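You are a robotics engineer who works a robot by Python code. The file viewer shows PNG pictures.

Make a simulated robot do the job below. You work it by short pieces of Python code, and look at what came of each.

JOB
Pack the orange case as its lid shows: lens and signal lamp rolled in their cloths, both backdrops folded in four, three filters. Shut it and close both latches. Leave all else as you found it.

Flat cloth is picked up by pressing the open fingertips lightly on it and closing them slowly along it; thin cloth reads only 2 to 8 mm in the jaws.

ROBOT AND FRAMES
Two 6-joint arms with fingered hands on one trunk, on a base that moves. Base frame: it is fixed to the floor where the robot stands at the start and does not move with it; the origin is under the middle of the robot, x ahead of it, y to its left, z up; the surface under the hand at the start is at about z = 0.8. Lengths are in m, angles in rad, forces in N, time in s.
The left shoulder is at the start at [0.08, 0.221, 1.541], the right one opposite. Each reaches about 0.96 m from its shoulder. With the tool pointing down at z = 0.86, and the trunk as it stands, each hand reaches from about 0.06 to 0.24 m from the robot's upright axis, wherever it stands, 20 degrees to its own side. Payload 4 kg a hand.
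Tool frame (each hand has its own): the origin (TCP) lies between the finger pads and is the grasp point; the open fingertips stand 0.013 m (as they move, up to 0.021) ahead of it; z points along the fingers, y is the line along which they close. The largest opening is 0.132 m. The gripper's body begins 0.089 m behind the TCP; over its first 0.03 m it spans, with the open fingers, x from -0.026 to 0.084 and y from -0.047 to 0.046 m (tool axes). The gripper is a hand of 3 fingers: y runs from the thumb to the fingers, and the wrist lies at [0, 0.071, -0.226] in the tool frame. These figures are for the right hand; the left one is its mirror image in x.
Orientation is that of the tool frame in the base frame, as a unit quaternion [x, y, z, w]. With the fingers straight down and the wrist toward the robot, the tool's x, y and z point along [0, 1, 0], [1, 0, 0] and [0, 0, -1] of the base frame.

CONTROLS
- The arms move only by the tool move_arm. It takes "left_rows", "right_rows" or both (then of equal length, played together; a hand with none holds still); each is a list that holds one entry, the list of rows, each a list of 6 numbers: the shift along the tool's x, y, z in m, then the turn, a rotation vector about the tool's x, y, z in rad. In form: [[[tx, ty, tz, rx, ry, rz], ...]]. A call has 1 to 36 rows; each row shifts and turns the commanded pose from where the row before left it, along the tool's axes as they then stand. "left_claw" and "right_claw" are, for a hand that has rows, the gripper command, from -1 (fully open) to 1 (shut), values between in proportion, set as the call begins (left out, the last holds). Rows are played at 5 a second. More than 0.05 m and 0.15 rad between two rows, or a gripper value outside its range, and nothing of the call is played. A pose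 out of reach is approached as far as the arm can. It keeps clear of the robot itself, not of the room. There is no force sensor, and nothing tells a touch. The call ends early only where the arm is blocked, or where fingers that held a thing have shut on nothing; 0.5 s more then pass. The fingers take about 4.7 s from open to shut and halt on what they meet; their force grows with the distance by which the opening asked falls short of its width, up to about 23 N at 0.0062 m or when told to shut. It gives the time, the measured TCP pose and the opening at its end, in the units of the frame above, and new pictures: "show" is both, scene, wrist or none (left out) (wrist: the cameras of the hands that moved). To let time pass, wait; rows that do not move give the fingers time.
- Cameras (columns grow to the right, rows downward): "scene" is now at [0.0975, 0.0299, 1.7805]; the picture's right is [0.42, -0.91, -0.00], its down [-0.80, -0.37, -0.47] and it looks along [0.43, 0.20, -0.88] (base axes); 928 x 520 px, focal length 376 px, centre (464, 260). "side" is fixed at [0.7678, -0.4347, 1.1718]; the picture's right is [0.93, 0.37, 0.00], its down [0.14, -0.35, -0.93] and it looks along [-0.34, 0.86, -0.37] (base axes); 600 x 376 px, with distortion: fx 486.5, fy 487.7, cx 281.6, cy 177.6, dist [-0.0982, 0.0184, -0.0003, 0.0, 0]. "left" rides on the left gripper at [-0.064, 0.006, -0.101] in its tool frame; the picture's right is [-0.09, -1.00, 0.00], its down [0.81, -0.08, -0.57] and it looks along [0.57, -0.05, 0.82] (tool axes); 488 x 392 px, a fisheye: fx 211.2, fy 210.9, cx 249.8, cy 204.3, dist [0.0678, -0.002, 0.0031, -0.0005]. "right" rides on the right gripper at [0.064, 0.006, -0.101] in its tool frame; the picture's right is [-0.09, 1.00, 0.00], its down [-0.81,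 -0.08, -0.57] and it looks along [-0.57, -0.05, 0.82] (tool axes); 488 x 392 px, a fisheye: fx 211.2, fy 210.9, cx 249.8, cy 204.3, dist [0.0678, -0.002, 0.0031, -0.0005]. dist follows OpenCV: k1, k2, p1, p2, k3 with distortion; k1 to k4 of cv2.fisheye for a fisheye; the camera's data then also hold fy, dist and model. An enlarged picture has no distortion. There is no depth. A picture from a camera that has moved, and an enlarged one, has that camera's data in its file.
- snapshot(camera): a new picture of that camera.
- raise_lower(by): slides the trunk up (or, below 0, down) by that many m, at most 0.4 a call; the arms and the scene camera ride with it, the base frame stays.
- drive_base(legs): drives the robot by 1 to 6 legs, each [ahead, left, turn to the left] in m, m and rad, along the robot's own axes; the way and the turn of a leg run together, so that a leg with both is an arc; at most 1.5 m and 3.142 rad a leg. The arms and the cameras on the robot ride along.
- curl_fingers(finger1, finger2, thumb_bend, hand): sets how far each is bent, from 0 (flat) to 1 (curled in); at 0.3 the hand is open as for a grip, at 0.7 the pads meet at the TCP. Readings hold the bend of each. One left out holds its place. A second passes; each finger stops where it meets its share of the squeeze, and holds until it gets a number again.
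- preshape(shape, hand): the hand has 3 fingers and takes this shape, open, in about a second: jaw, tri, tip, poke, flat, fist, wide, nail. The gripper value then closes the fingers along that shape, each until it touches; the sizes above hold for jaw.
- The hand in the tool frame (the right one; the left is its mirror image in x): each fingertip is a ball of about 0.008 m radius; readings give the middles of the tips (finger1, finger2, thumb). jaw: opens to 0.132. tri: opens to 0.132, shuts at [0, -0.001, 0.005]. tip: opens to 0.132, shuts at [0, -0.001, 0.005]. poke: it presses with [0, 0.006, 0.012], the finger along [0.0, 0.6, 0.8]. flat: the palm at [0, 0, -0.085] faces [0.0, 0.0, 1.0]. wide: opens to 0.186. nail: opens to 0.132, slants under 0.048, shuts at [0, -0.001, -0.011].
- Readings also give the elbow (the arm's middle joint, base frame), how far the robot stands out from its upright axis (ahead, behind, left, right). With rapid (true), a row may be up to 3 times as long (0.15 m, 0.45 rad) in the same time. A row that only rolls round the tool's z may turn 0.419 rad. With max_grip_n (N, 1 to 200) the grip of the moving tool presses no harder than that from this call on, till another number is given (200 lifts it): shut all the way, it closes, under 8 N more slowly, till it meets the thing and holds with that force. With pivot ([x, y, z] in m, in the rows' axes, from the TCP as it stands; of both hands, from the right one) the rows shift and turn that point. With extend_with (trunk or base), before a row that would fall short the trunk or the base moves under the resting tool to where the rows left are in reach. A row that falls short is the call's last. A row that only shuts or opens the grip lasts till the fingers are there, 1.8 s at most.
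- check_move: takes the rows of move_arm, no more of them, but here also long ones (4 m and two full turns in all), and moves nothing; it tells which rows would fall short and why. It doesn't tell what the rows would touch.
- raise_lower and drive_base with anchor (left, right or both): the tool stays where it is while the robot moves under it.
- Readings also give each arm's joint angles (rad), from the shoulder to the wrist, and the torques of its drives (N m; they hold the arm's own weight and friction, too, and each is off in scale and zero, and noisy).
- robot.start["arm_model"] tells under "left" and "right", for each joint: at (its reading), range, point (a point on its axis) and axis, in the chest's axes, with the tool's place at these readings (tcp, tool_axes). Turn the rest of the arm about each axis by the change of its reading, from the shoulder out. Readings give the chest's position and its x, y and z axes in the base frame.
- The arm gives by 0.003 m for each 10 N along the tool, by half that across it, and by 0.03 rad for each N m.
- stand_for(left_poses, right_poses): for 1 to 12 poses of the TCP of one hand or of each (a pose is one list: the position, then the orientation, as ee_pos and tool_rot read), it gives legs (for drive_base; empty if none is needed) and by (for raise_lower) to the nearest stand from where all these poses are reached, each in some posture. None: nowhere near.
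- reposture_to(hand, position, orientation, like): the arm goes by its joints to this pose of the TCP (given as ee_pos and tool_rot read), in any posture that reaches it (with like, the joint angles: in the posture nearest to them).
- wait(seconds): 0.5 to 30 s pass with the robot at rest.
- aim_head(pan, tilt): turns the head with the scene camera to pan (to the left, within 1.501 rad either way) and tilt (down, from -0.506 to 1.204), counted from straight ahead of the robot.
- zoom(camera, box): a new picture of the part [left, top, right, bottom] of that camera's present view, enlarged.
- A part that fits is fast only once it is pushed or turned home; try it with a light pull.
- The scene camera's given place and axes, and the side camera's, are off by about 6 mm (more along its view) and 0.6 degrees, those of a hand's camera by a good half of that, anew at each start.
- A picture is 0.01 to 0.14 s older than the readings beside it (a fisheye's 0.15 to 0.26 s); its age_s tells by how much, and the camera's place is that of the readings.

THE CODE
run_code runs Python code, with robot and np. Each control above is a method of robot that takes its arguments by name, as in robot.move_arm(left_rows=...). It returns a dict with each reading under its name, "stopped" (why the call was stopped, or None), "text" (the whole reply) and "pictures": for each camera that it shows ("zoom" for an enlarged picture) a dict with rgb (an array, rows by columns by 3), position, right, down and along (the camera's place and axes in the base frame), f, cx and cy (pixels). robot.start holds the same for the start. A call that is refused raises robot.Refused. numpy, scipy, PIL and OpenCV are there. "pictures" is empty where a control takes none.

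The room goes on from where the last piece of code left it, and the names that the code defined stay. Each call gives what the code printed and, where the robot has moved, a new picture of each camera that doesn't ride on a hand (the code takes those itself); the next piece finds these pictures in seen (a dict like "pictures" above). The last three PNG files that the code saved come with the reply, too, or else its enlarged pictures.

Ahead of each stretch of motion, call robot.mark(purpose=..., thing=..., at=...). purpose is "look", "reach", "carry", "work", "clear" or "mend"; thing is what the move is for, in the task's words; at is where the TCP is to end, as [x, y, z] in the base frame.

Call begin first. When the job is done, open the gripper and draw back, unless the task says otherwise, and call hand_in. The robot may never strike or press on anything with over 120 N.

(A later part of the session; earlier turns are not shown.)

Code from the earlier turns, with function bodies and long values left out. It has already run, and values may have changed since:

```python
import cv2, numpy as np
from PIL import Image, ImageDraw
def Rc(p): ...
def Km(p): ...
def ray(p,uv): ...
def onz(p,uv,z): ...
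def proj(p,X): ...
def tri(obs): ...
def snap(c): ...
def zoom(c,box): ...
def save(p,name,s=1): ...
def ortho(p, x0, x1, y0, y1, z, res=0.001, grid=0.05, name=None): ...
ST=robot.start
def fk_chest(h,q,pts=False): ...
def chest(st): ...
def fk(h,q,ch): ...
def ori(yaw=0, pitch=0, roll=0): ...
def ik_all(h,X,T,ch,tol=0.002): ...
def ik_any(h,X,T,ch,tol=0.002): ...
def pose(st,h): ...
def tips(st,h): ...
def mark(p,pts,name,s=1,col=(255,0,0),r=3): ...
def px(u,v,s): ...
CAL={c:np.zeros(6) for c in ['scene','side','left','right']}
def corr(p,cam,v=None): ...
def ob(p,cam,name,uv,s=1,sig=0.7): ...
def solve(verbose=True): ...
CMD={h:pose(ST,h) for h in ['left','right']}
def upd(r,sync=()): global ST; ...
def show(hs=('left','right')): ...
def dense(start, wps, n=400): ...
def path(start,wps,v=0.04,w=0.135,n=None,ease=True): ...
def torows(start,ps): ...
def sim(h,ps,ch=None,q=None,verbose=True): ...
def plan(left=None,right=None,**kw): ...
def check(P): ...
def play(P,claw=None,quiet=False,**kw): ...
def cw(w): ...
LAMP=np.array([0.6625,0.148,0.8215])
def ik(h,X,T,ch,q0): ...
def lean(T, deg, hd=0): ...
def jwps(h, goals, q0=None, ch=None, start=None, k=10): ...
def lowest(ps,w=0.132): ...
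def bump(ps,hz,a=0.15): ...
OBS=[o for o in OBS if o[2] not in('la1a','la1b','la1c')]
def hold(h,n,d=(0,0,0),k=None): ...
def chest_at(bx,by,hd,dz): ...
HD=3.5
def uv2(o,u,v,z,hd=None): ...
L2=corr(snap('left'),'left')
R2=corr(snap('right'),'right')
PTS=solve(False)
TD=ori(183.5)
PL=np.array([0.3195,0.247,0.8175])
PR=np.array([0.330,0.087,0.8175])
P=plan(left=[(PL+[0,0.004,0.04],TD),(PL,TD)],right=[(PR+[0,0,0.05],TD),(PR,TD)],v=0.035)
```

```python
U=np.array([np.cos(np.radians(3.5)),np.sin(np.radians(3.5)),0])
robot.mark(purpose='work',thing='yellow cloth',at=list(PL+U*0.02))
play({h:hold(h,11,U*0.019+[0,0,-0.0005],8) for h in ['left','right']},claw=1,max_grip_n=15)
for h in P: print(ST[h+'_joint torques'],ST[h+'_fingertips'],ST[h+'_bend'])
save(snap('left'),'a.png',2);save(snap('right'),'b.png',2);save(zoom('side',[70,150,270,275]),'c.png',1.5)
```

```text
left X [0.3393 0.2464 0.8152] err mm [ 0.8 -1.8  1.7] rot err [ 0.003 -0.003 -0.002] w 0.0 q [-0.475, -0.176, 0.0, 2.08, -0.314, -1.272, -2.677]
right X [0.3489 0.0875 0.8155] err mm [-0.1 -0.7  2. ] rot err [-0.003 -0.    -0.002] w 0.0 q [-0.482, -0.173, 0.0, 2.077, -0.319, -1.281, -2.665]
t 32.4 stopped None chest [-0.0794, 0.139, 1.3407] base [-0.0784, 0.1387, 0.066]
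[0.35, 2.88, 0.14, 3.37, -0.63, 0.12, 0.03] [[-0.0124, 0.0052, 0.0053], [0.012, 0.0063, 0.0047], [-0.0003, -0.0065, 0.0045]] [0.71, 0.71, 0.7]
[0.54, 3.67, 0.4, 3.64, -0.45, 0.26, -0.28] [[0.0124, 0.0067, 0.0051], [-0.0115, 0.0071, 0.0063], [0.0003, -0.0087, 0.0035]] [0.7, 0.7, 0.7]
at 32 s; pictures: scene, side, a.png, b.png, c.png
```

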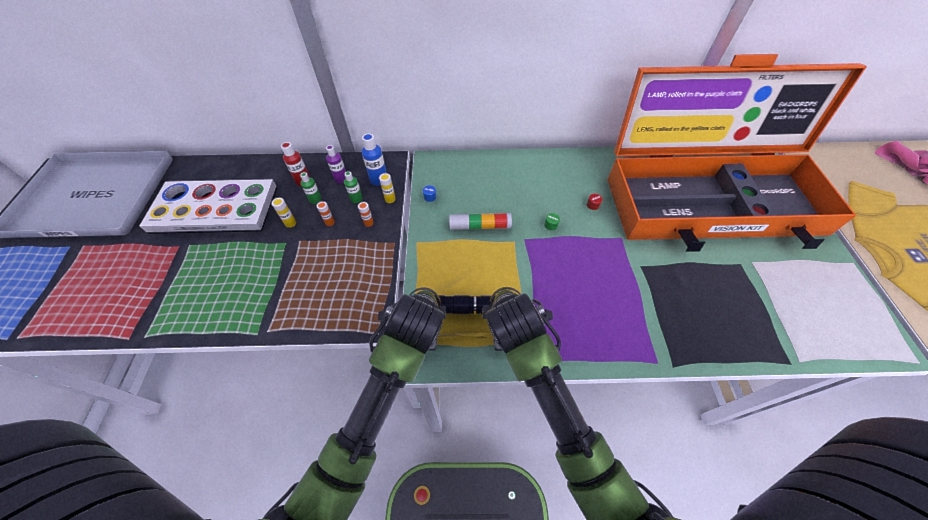

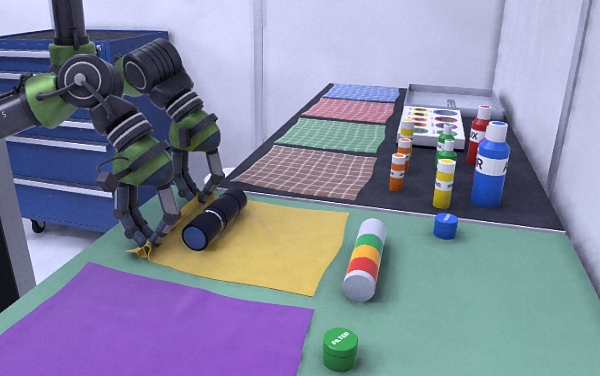

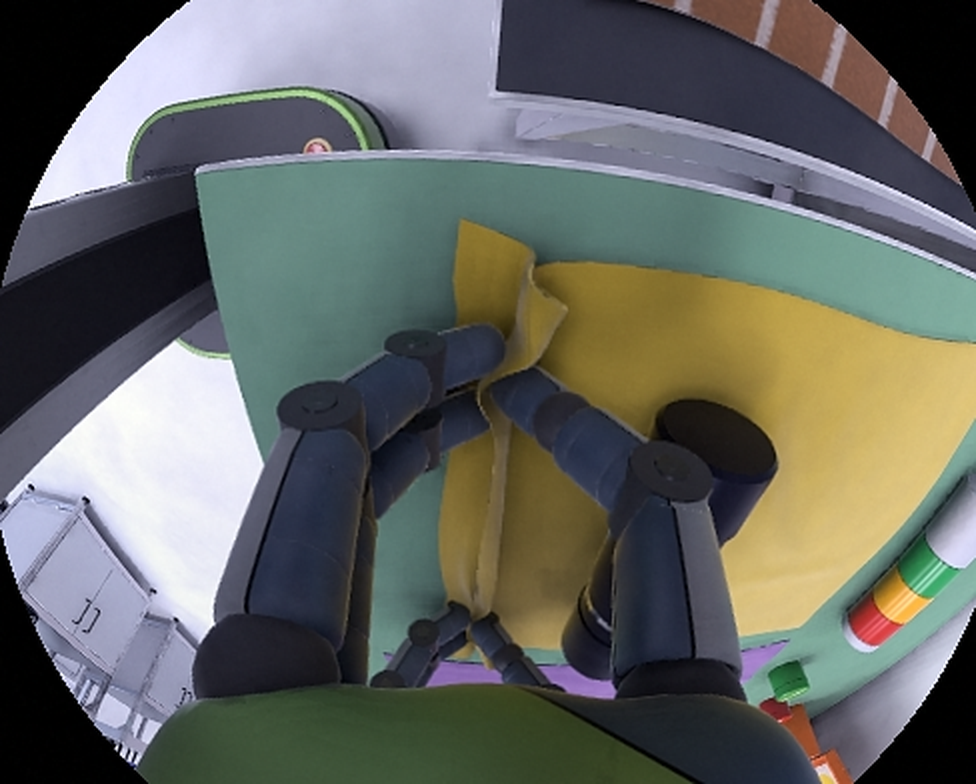

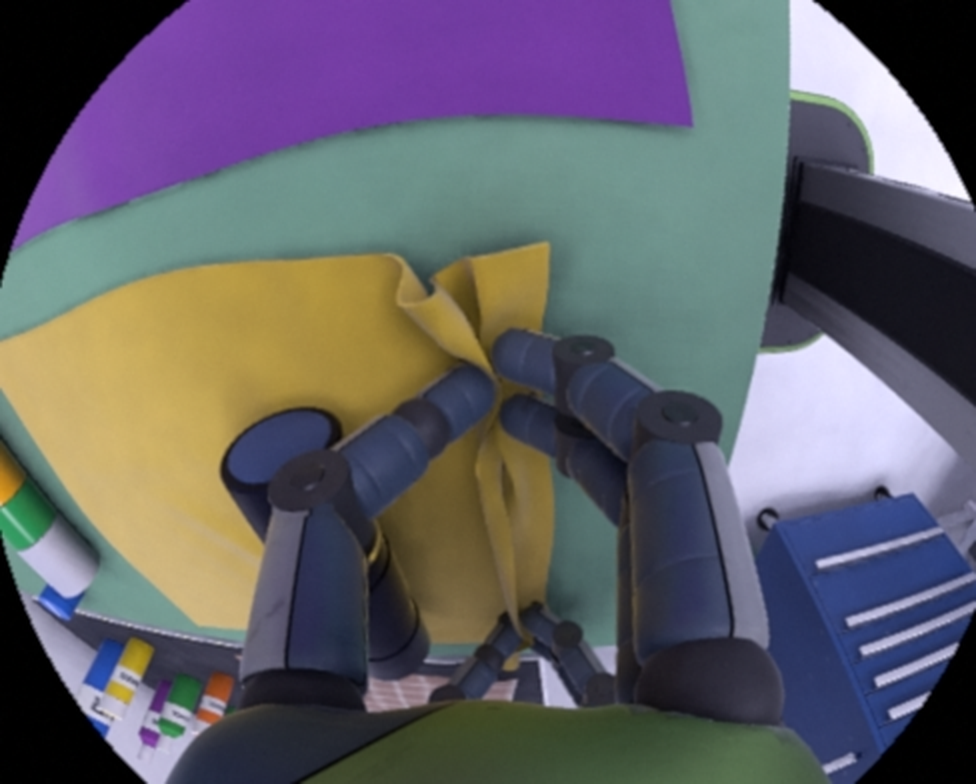

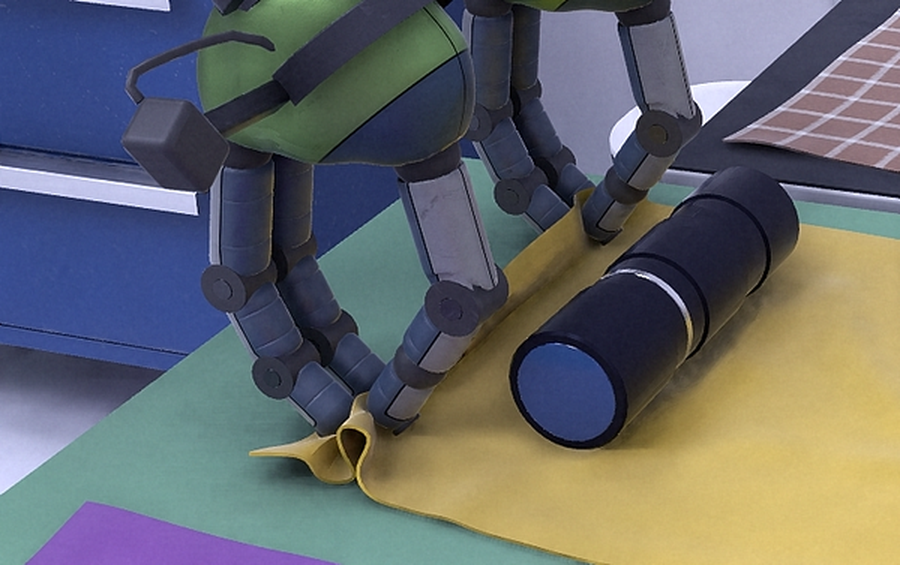

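```python
def tcp_of(tip,T): return np.array(tip)-0.005*T[:,2]
def flap(h,arc):
    X,T=CMD[h];w=[]
    for du,z,ln in arc:
        Tn=lean(T,ln,HD);t=X+U*du;t[2]=z;w.append((tcp_of(t,Tn),Tn))
    return w
arc=[(0.004,0.826,-3),(0.018,0.852,-13),(0.045,0.869,-26),(0.078,0.871,-38),(0.104,0.862,-44),(0.117,0.851,-47)]
P=plan(left=flap('left',arc),right=flap('right',arc),v=0.012,w=0.09)
check(P)
robot.mark(purpose='work',thing='yellow cloth',at=list(P['left'][-1][0]))
play(P)
save(snap('left'),'a.png',2);save(snap('right'),'b.png',2);save(zoom('side',[110,150,330,290]),'c.png',1.5)
```

```text
left 15 rows; max err 0.0000 at 13 
 qmin [-0.45 -0.16  0.    1.01 -0.29 -1.87 -2.91] qmax [-0.23  0.65  0.    2.08  0.03 -1.3  -2.7 ] 
 qend [-0.23  0.65  0.    1.01  0.03 -1.78 -2.91] lowest elbow [-0.02  0.37  0.96]
right 15 rows; max err 0.0000 at 13 
 qmin [-0.47 -0.15  0.    1.   -0.3  -1.87 -2.9 ] qmax [-0.24  0.66  0.    2.07  0.03 -1.31 -2.68] 
 qend [-0.24  0.66  0.    1.    0.03 -1.78 -2.9 ] lowest elbow [ 0.01 -0.08  0.96]
every row is in reach
left fingertips at the last pose, as now bent (base frame): [[0.452, 0.267, 0.854], [0.453, 0.243, 0.855], [0.461, 0.255, 0.846]]
right fingertips at the last pose, as now bent (base frame): [[0.463, 0.082, 0.856], [0.461, 0.106, 0.855], [0.474, 0.095, 0.845]]
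left X [0.4604 0.2545 0.8543] err mm [ 1.5 -1.  -0.1] rot err [-0.001  0.002  0.004] w 0.0 q [-0.236, 0.63, 0.0, 1.058, 0.03, -1.805, -2.899]
right X [0.4704 0.094  0.8542] err mm [ 1.  -1.5 -0.2] rot err [ 0.003  0.002 -0.001] w 0.0 q [-0.237, 0.632, 0.0, 1.054, 0.031, -1.803, -2.896]
t 35.8 stopped None chest [-0.0745, 0.1393, 1.3407] base [-0.0783, 0.1387, 0.066]
at 36 s; pictures: scene, side, a.png, b.png, c.png
```

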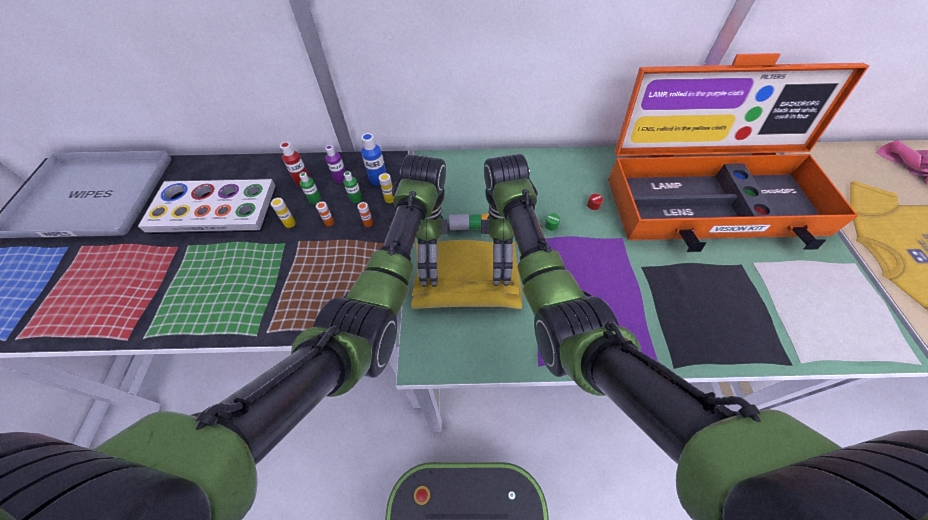

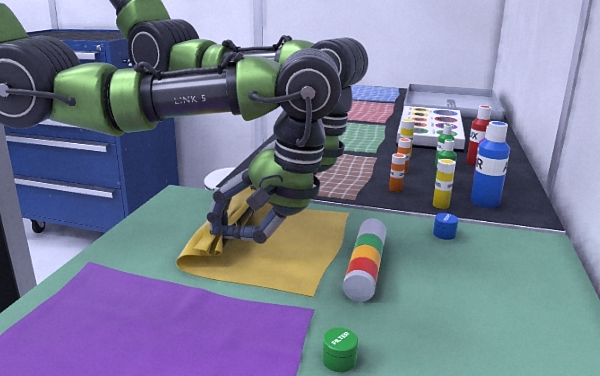

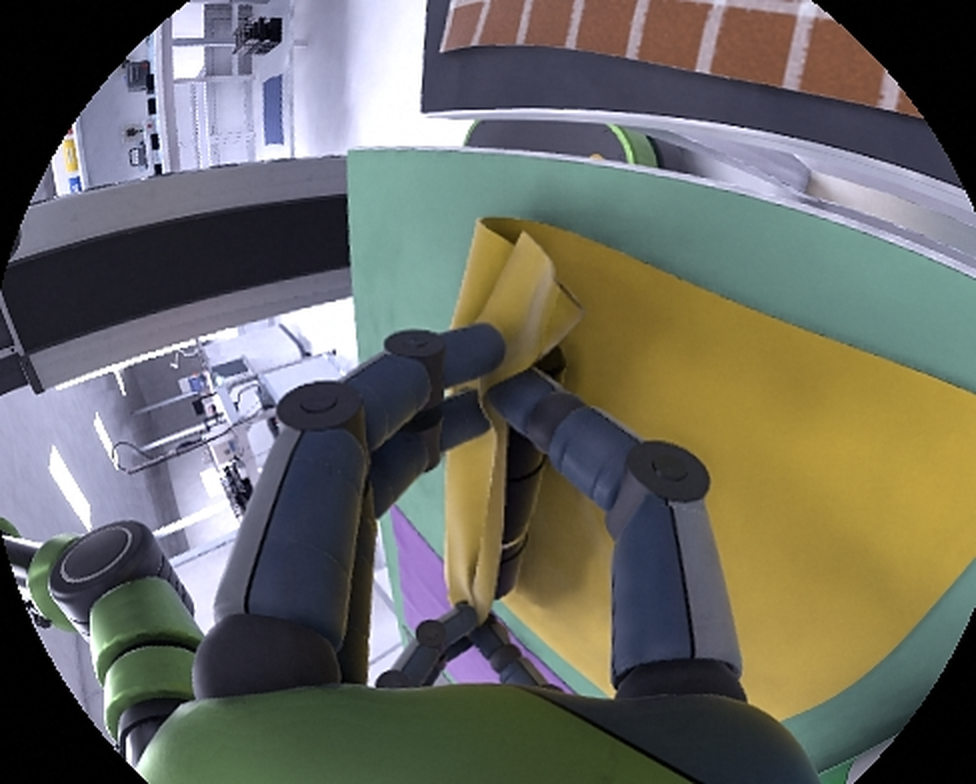

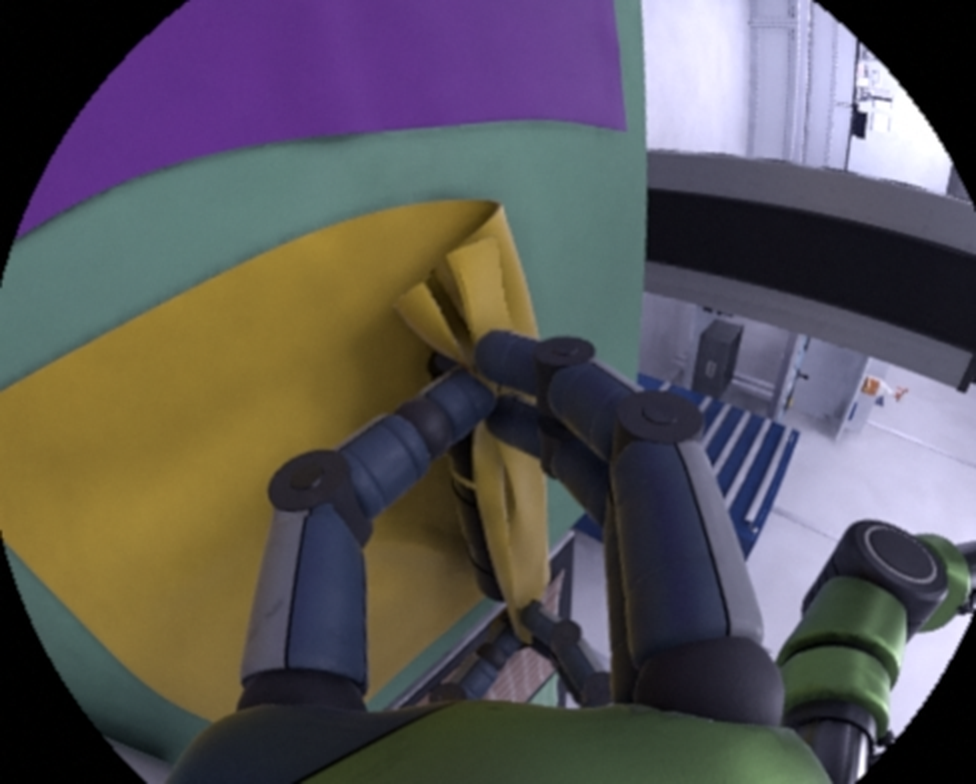

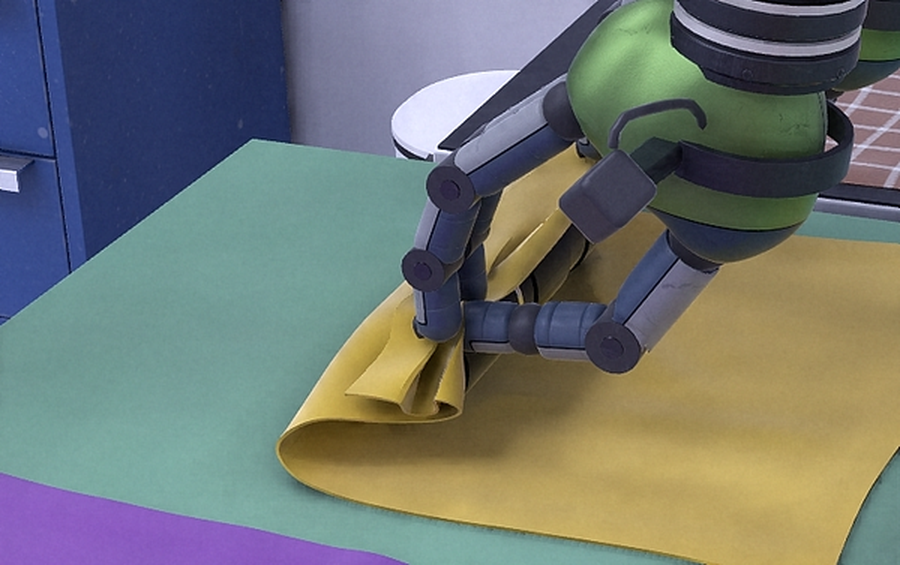

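```python
def circ(c,r,hd=3.5,n=40):
    a=np.linspace(0,2*np.pi,n);u=np.array([np.cos(np.radians(hd)),np.sin(np.radians(hd)),0])
    return np.array(c)+r*np.outer(np.cos(a),u)+r*np.outer(np.sin(a),[0,0,1])
V=np.array([-U[1],U[0],0])
def draw(p,polys,name,s=2,cols=((255,0,0),(0,255,255),(255,0,255),(0,255,0),(255,255,255))):
    im=Image.fromarray(p['rgb']).resize((int(p['rgb'].shape[1]*s),int(p['rgb'].shape[0]*s)),Image.LANCZOS);d=ImageDraw.Draw(im)
    for i,pl in enumerate(polys):
        for q in (pl if isinstance(pl,list) else [pl]):
            uv=(proj(p,q)+0.5)*s-0.5;d.line([tuple(a) for a in uv],fill=cols[i%len(cols)])
    im.save(name)
def cyl(c,r,L,hd=3.5):
    v=np.array([-np.sin(np.radians(hd)),np.cos(np.radians(hd)),0]);c=np.array(c)
    return [circ(c+v*k*L/2,r,hd) for k in (-1,0,1)]
zl=corr(zoom('left',[180,100,340,320]),'left');zs=corr(zoom('side',[150,170,290,290]),'side')
cands=[cyl([x,0.171,0.8245],0.0225,0.147) for x in (0.436,0.456)]
draw(zl,cands,'a.png',2);draw(zs,cands,'b.png',2)
ortho(corr(zoom('scene',[400,230,540,320]),'scene'),0.36,0.66,0.0,0.34,0.83,0.0005,name='c.png');
```

```text
at 36 s; pictures: a.png, b.png, c.png
```

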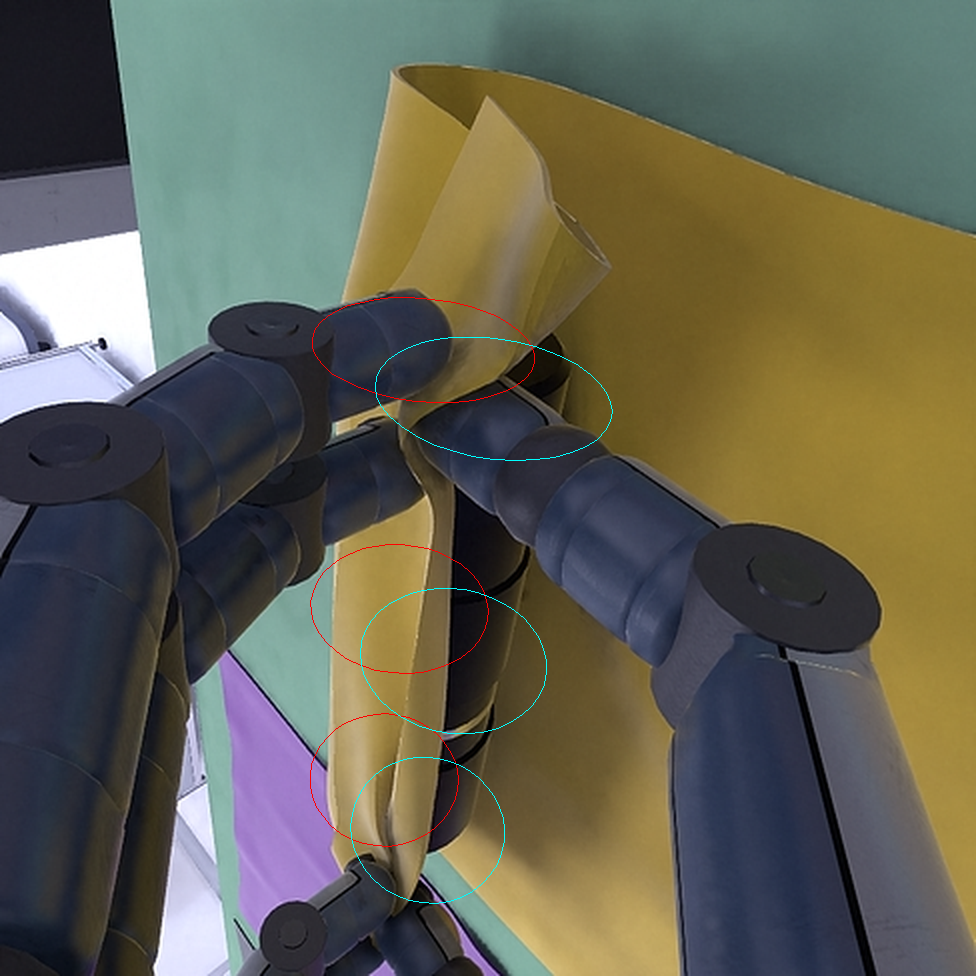

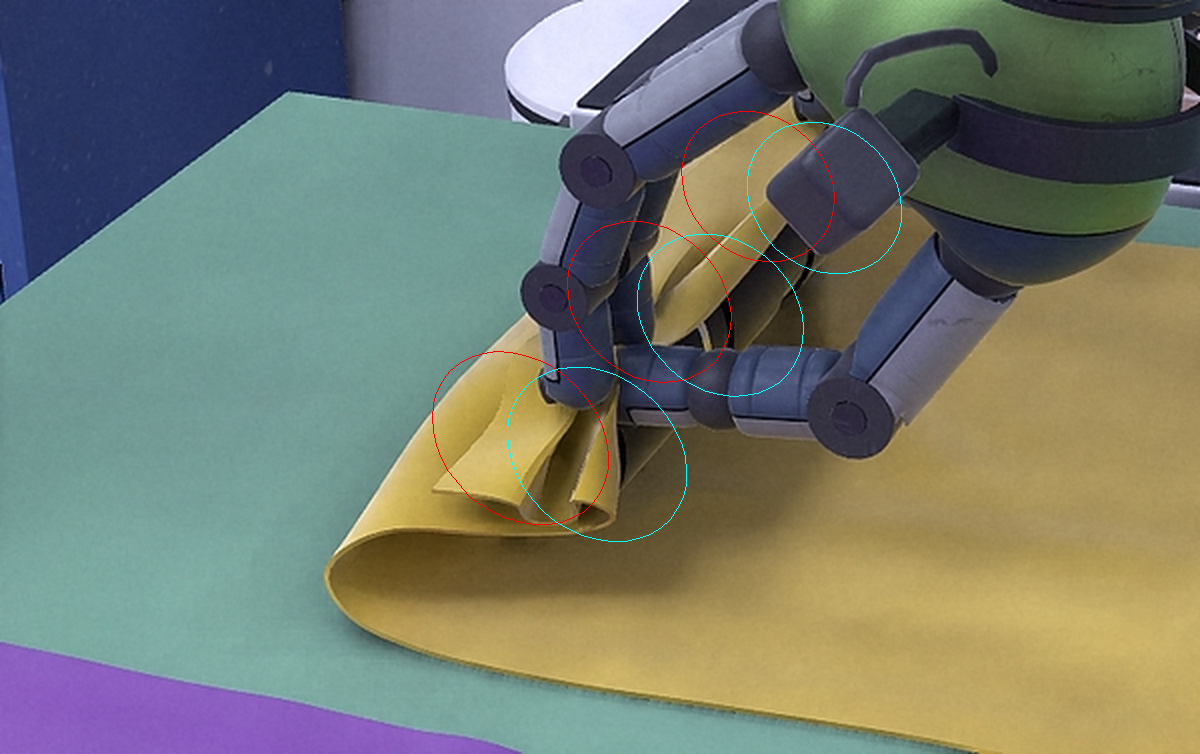

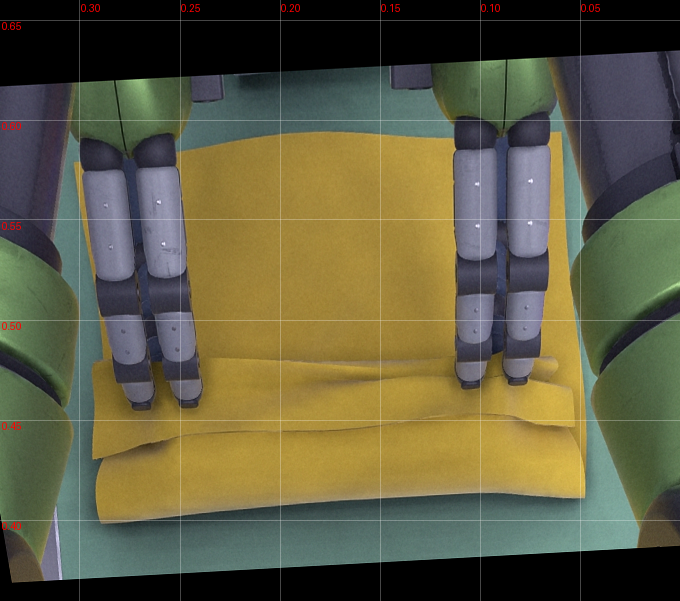

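```python
def intool(p,uv,h,xt):
    X,T=pose(ST,h);o,d=ray(p,uv);o=T.T@(o-X);d=T.T@d
    return o+d*(xt-o[0])/d[0]
zs=corr(zoom('side',[195,170,305,260]),'side');mark(zs,tips(ST,'right'),'a.png',2,r=6)
zs2=corr(zoom('side',[150,170,290,290]),'side')
for n,uv,xt in [('f dip',(553,296),0.022),('f knuckle',(596,171),0.023),('t dip',(712,390),0.008),('t knuckle',(850,418),0.012),('t knuckle edge',(850,460),0.012),('f knuckle edge',(559,165),0.023),('f dip edge',(521,294),0.022),('f link edge',(537,240),0.012),('f distal edge',(539,360),0.012),('t link edge',(770,437),0.0),('t distal edge',(660,428),0.0)]:
    print(n,intool(zs2,px(*uv,2),'right',xt))
print(ST['right_fingertips'])
```

```text
f dip [ 0.022   0.0213 -0.013 ]
f knuckle [ 0.023   0.0362 -0.0434]
t dip [ 0.008  -0.0175 -0.018 ]
t knuckle [ 0.012  -0.0397 -0.0434]
t knuckle edge [ 0.012  -0.0472 -0.0362]
f knuckle edge [ 0.023   0.0421 -0.0373]
f dip edge [ 0.022   0.026  -0.0069]
f link edge [ 0.012   0.0323 -0.0121]
f distal edge [0.012  0.0115 0.009 ]
t link edge [ 0.     -0.0348 -0.0157]
t distal edge [ 0.     -0.0184  0.0055]
[[0.0117, 0.0031, 0.0045], [-0.0113, 0.0023, 0.0051], [0.0003, -0.0081, 0.0041]]
at 36 s; pictures: a.png
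```

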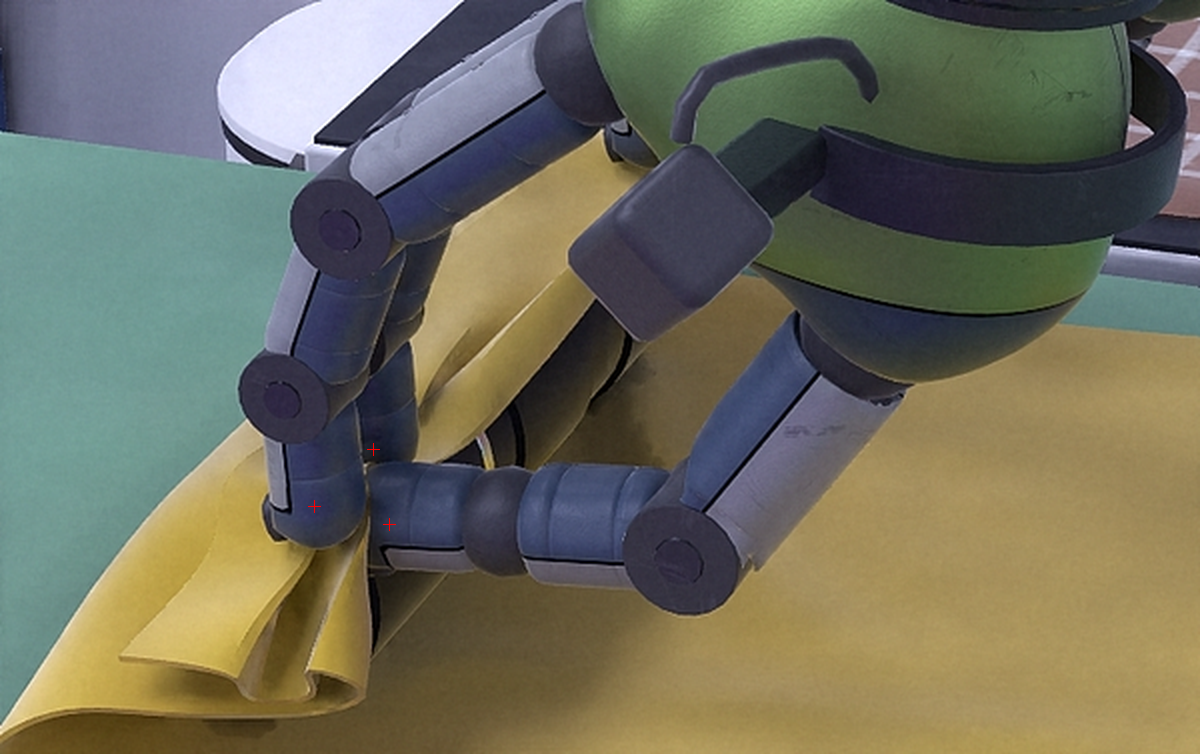

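```python
ps={}
for h in ['left','right']:
    X,T=CMD[h];ps[h]=hold(h,4)
XL,TL=CMD['left'];XR,TR=CMD['right']
Tlamp=lean(ori(185.4),4,5.4)
Pm=plan(left=[(XL+U*0.012+[0,0,0.035],lean(TL,8,HD)),([0.455,0.30,0.93],lean(ori(187),-5,HD))],
        right=[(XR+U*0.012+[0,0,0.035],lean(TR,8,HD)),([0.56,0.11,0.91],lean(ori(185),-10,HD)),(LAMP+[-0.005,0,0.06],Tlamp)],v=0.03)
P={h:ps[h]+Pm[h] for h in ps}
check(P)
```

```text
left 14 rows; max err 0.0000 at 8 
 qmin [-0.25  0.25  0.    1.04 -0.17 -1.83 -2.91] qmax [-0.23  0.64  0.    1.97  0.03 -1.62 -2.9 ] 
 qend [-0.23  0.25  0.    1.97 -0.17 -1.62 -2.91] lowest elbow [0.11 0.34 0.99]
right 14 rows; max err 0.0000 at 12 
 qmin [-0.31  0.53  0.    1.03 -0.22 -1.82 -2.91] qmax [-0.24  0.65  0.    1.47  0.03 -1.05 -2.83] 
 qend [-0.31  0.65  0.    1.14 -0.22 -1.05 -2.83] lowest elbow [ 0.22 -0.    1.04]
every row is in reach
left fingertips at the last pose, as now bent (base frame): [[0.449, 0.311, 0.925], [0.451, 0.287, 0.925], [0.461, 0.3, 0.925]]
right fingertips at the last pose, as now bent (base frame): [[0.657, 0.134, 0.876], [0.655, 0.158, 0.876], [0.667, 0.147, 0.878]]
at 36 s; pictures: scene, side
```

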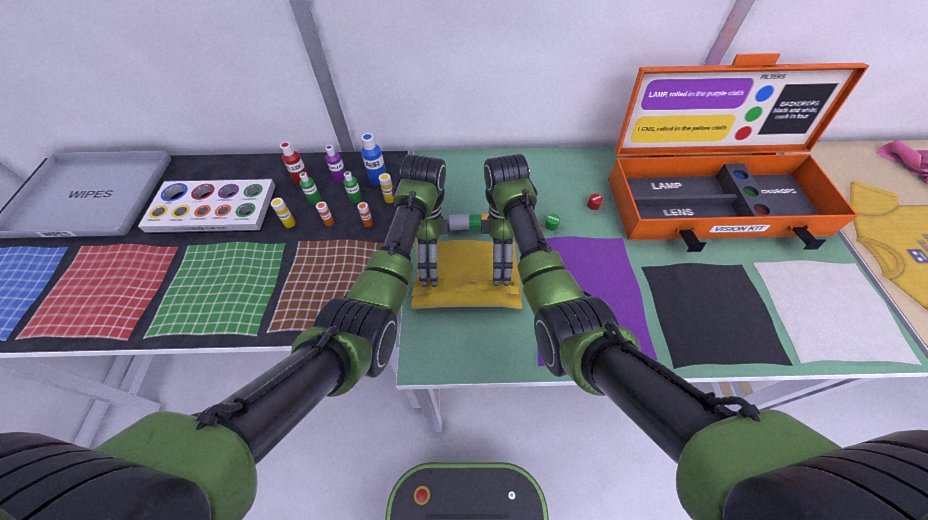

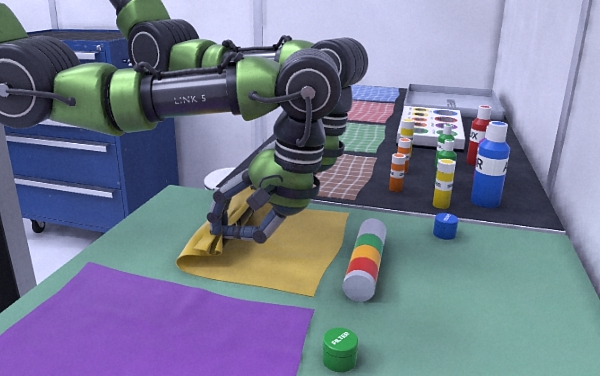

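```python
Pm=plan(left=[(XL+U*0.027+[0,0,0.02],lean(TL,3,HD)),(XL+U*0.03+[0,0.01,0.055],lean(TL,18,HD)),([0.455,0.30,0.93],lean(ori(187),-5,HD))],
        right=[(XR+U*0.027+[0,0,0.02],lean(TR,3,HD)),([0.57,0.11,0.905],lean(ori(185),-15,HD)),(LAMP+[-0.005,0,0.06],Tlamp)],v=0.025)
P={h:ps[h]+Pm[h] for h in ps}
for h in P: sim(h,P[h])
robot.mark(purpose='clear',thing='yellow cloth',at=[0.455,0.30,0.93])
play(P,claw={'left':cw(0.028),'right':cw(0.072)})
save(snap('left'),'a.png',2);save(snap('right'),'b.png',2);save(zoom('side',[150,170,290,290]),'c.png',1.5)
```

```text
left 15 rows; max err 0.0000 at 9 
 qmin [-0.23  0.25  0.    1.   -0.17 -1.8  -2.93] qmax [-0.23  0.69  0.    1.97  0.03 -1.62 -2.91] 
 qend [-0.23  0.25  0.    1.97 -0.17 -1.62 -2.91] lowest elbow [0.11 0.34 0.99]
right 15 rows; max err 0.0000 at 6 
 qmin [-0.31  0.6   0.    1.   -0.22 -1.79 -2.92] qmax [-0.24  0.7   0.    1.33  0.03 -1.05 -2.83] 
 qend [-0.31  0.65  0.    1.14 -0.22 -1.05 -2.83] lowest elbow [0.24 0.   1.05]
left X [0.4561 0.2989 0.9294] err mm [ 1.1 -1.1 -0.6] rot err [0.    0.    0.002] w 0.028 q [-0.237, 0.243, 0.0, 1.976, -0.175, -1.627, -2.908]
right X [0.6585 0.1462 0.8809] err mm [ 1.  -1.8 -0.6] rot err [ 0.001  0.003 -0.001] w 0.0724 q [-0.304, 0.637, 0.0, 1.164, -0.215, -1.061, -2.836]
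t 40.4 stopped None chest [-0.0755, 0.1395, 1.3407] base [-0.0783, 0.1387, 0.066]
at 40 s; pictures: scene, side, a.png, b.png, c.png
```

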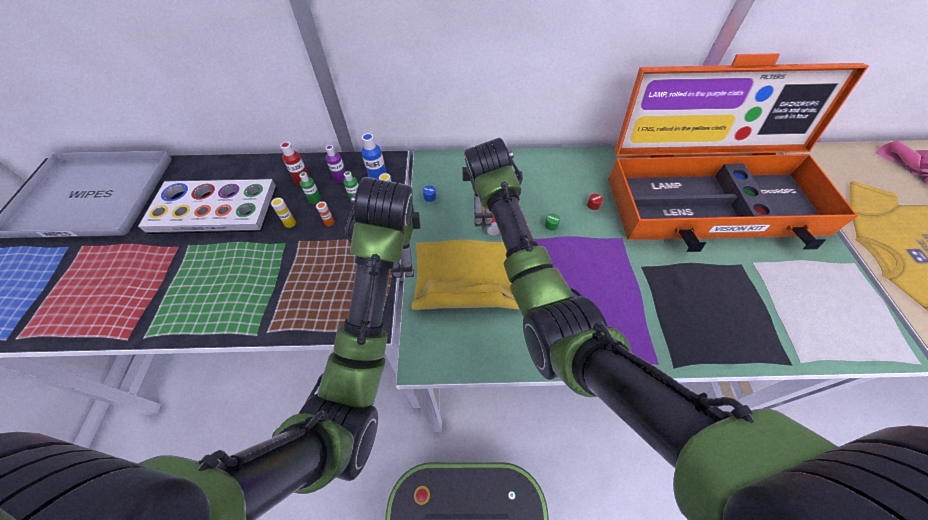

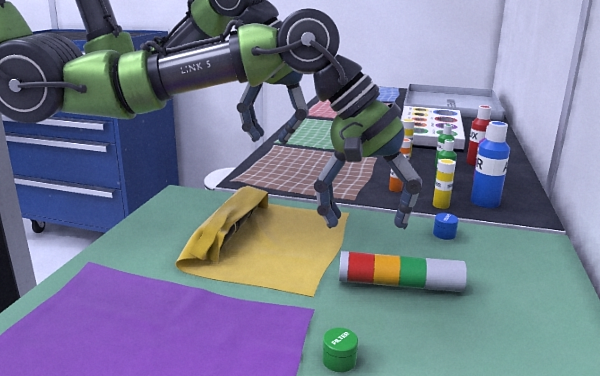

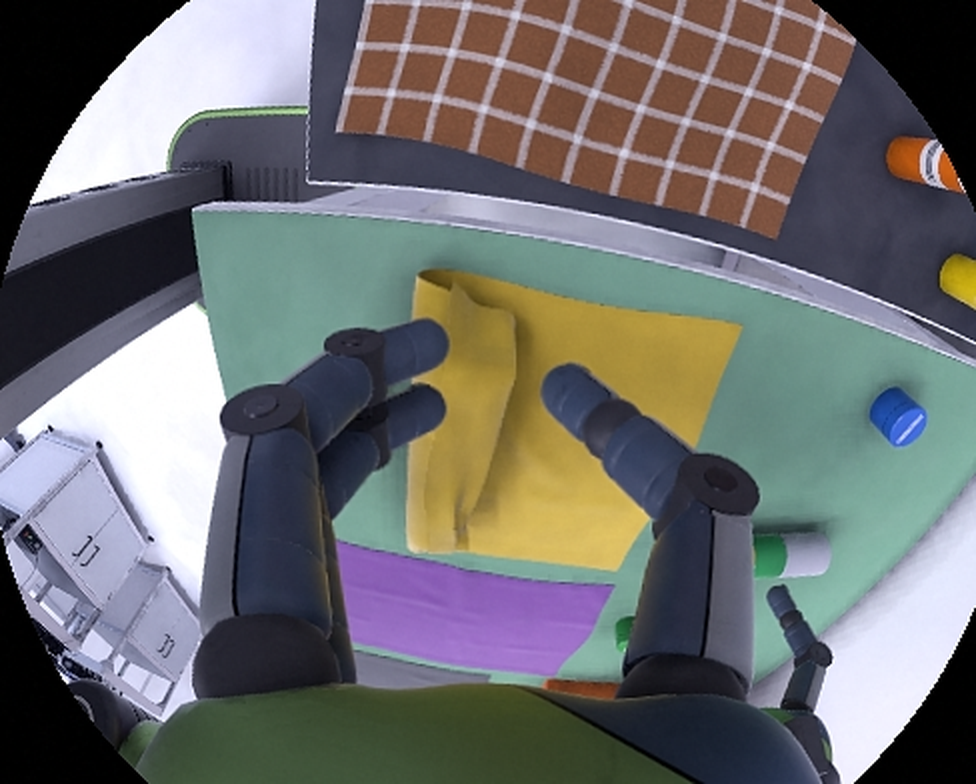

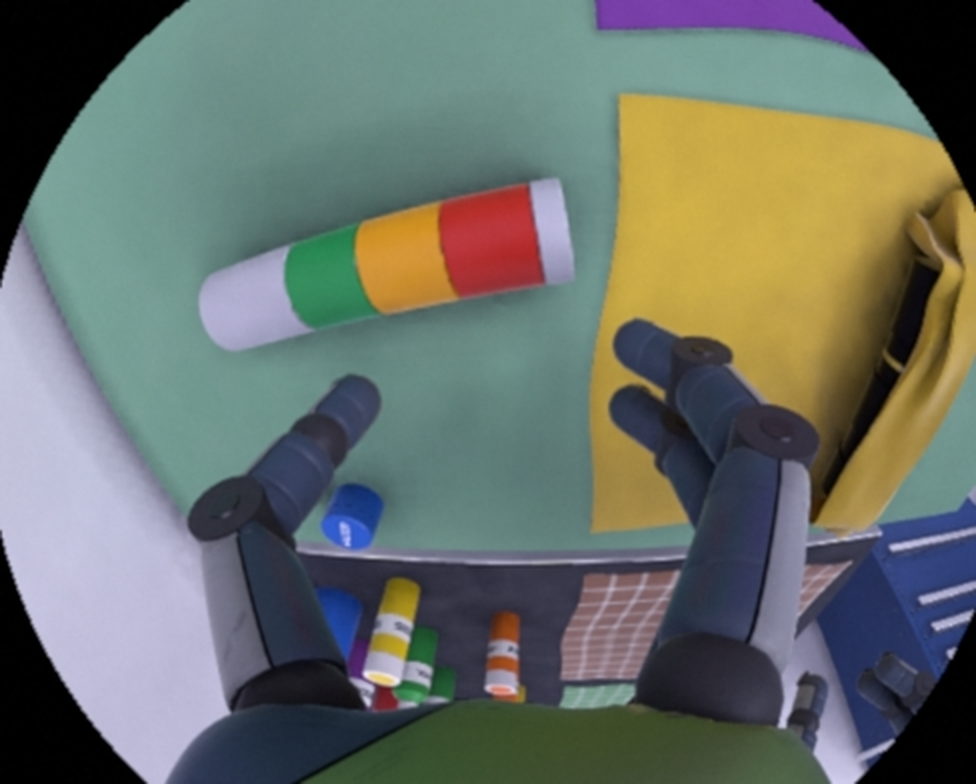

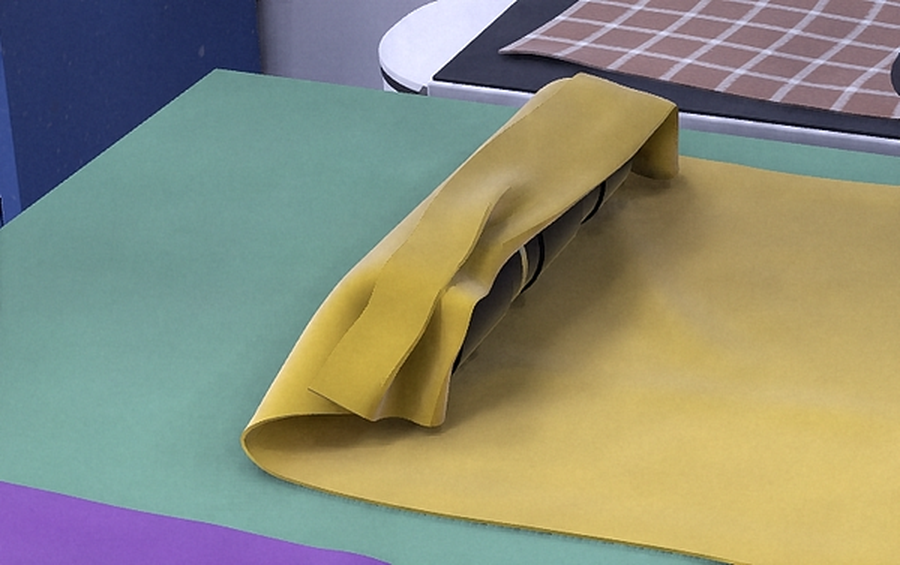

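```python
R3=corr(snap('right'),'right');zs=corr(zoom('side',[320,220,490,320]),'side');save(zs,'a.png',1.5)
a=onz(R3,px(558,231,2),0.8215);b=onz(R3,px(222,310,2),0.8215);print(a,b,np.linalg.norm(a-b),np.degrees(np.arctan2(*(b-a)[[1,0]])))
def handpts(w):
    k=0.04+0.24*w
    return np.array([[s*0.012,y,z] for s in(-1,1) for y,z in [(w/2+0.008,0.005),(k,-0.045),(0.03,-0.09)]]+[[0,-w/2-0.008,0.005],[0,-k,-0.045],[0,-0.04,-0.1],[0.075,0,-0.1],[-0.075,0,-0.1]])
for h,wm in [('left',0.028),('right',0.072)]:
    print(h,[round(float(min(np.linalg.norm(np.cross(p-LAMP,V)) for p in x+handpts(min(wm,0.0056*(i+1)))@t.T)-0.03),3) for i,(x,t) in enumerate(P[h])])
draw(R3,[cyl((a+b)/2,0.02,0.158,np.degrees(np.arctan2(*(b-a)[[1,0]]))-90)],'b.png')
```

```text
[0.6376 0.1095 0.8215] [0.7953 0.141  0.8215] 0.16086660363521654 11.281683581262412
left [0.09, 0.09, 0.09, 0.09, 0.088, 0.087, 0.09, 0.1, 0.111, 0.121, 0.132, 0.145, 0.158, 0.168, 0.174]
right [0.09, 0.09, 0.09, 0.09, 0.089, 0.085, 0.078, 0.08, 0.079, 0.065, 0.05, 0.039, 0.035, 0.037, 0.04]
at 40 s; pictures: a.png, b.png
```

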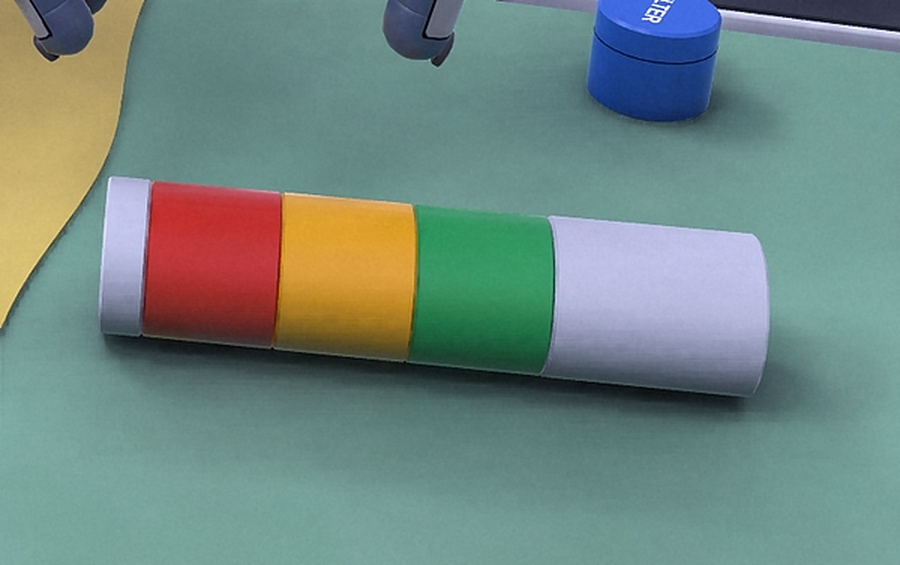

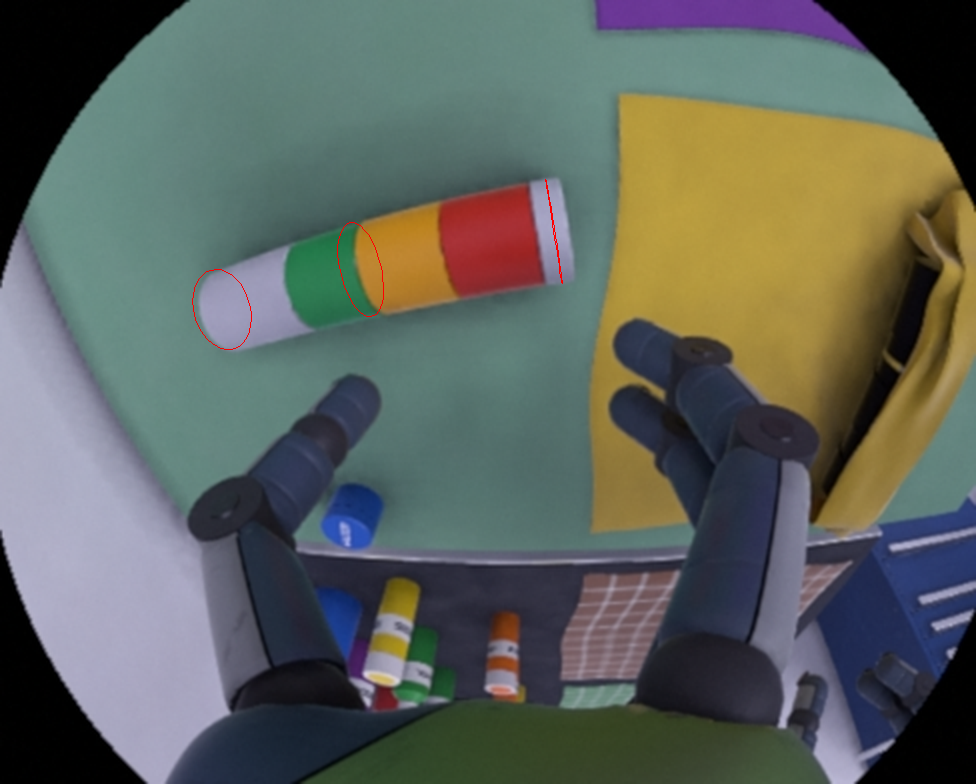

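```python
zs=corr(zoom('side',[320,220,490,320]),'side')
ea=tri([(zs,px(107,255,1.5)),(R3,px(558,231,2))]);eb=tri([(zs,px(758,314,1.5)),(R3,px(226,310,2))]);print(ea,eb)
LAMP=(ea[0]+eb[0])/2;LA=np.degrees(np.arctan2(*(eb[0]-ea[0])[[1,0]]));print(LAMP,LA)
for db in [0,0.04,0.07]:
    c,C=chest(ST);ch=(c+U*db,C)
    for ln in [0,10,20,30]:
        q,e=ik('right',LAMP+[0,0,0.003],lean(ori(90+LA),ln,LA),ch,[-0.4,0.7,0,0.8,-0.7,-1.2,-1.2]);print(db,ln,round(e,4),q.round(2))
    for x in [0.42,0.55,0.68]:
        q,e=ik('left',[x,0.172,0.865],lean(ori(183.5),35,3.5),ch,[-0.4,0,0,1.8,-0.7,-0.8,-2.3]);print('  left',x,round(e,4),q.round(2),fk('left',q,ch)[2][3].round(2))
```

```text
(array([0.6372, 0.1098, 0.8201]), [0.0003, 0.0003]) (array([0.7945, 0.142 , 0.8204]), [0.0006, 0.0006])
[0.7159 0.1259 0.8202] 11.575614064347775
0 0 0.0509 [-0.31  1.07  0.    0.21 -0.7  -1.29 -1.19]
0 10 0.0285 [-0.32  1.06  0.    0.21 -0.75 -1.23 -1.08]
0 20 0.0077 [-0.33  1.03  0.    0.21 -0.82 -1.18 -0.95]
0 30 0.0 [-0.35  0.81  0.    0.6  -0.85 -1.22 -0.94]
  left 0.42 0.0 [-0.75 -0.16  0.    1.97 -1.   -0.89 -2.13] [-0.03  0.38  0.96]
  left 0.55 0.0 [-0.56  0.13  0.    1.65 -0.87 -0.73 -2.25] [0.06 0.32 0.97]
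  left 0.68 0.0 [-0.44  0.47  0.    1.17 -0.91 -0.55 -2.19] [0.17 0.29 1.02]
0.04 0 0.0268 [-0.33  1.07  0.    0.21 -0.69 -1.37 -1.2 ]
0.04 10 0.0041 [-0.34  1.05  0.    0.21 -0.74 -1.32 -1.09]
0.04 20 0.0 [-0.36  0.77  0.    0.72 -0.77 -1.4  -1.13]
0.04 30 0.0 [-0.37  0.63  0.    0.94 -0.82 -1.34 -1.04]
  left 0.42 0.0 [-0.84 -0.23  0.    2.04 -1.06 -0.97 -2.06] [-0.01  0.4   0.97]
  left 0.55 0.0 [-0.61  0.04  0.    1.76 -0.9  -0.78 -2.23] [0.07 0.34 0.97]
  left 0.68 0.0 [-0.48  0.36  0.    1.34 -0.88 -0.61 -2.23] [0.18 0.3  1.  ]
0.07 0 0.0092 [-0.34  1.06  0.    0.21 -0.69 -1.44 -1.21]
0.07 10 0.0 [-0.36  0.81  0.    0.68 -0.72 -1.52 -1.24]
0.07 20 0.0 [-0.37  0.65  0.    0.95 -0.76 -1.48 -1.18]
0.07 30 0.0 [-0.39  0.52  0.    1.11 -0.82 -1.4  -1.08]
  left 0.42 0.0 [-0.92 -0.28  0.    2.08 -1.11 -1.03 -2.01] [0.01 0.42 0.97]
  left 0.55 0.0 [-0.66 -0.02  0.    1.83 -0.94 -0.82 -2.2 ] [0.08 0.35 0.97]
  left 0.68 0.0 [-0.51  0.28  0.    1.45 -0.87 -0.66 -2.24] [0.18 0.31 0.99]
at 40 s; pictures: 090_zoom.png
```

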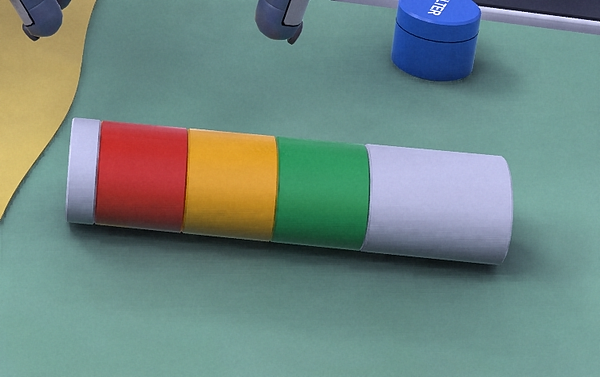

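```python
Tl=lean(ori(90+LA),25,LA);AX=np.array([np.cos(np.radians(LA)),np.sin(np.radians(LA)),0])
GL=LAMP-AX*0.004;GL[2]=0.8255
P=plan(right=[([0.675,0.135,0.885],lean(ori(140),18,LA)),(GL-Tl[:,2]*0.05,Tl),(GL,Tl)],v=0.03)
check(P);print(lowest(P['right'],0.072))
robot.mark(purpose='reach',thing='signal lamp',at=list(GL))
play({'right':P['right'][:-3]})
R4=corr(snap('right'),'right');draw(R4,[cyl(LAMP,0.02,0.16,LA-90)],'a.png')
```

```text
right 14 rows; max err 0.0000 at 5 
 qmin [-0.36  0.62  0.    0.49 -0.82 -1.42 -2.75] qmax [-0.31  0.89  0.    1.17 -0.27 -1.05 -0.98] 
 qend [-0.34  0.89  0.    0.49 -0.82 -1.25 -0.98] lowest elbow [0.24 0.02 1.06]
every row is in reach
right fingertips at the last pose, as now bent (base frame): [[0.696, 0.165, 0.815], [0.717, 0.169, 0.826], [0.724, 0.08, 0.822]]
[0.8625 0.8615 0.8603 0.859  0.8577 0.8566 0.856  0.8561 0.8555 0.8541 0.8517 0.844  0.817  0.8035]
right X [0.6876 0.1194 0.8752] err mm [ 0.8 -2.1 -0.2] rot err [-0.002 -0.005 -0.001] w 0.0724 q [-0.347, 0.682, 0.0, 1.018, -0.789, -1.421, -1.304]
t 43.1 stopped None chest [-0.0756, 0.1397, 1.3407] base [-0.0783, 0.1387, 0.066]
at 43 s; pictures: scene, side, a.png
```

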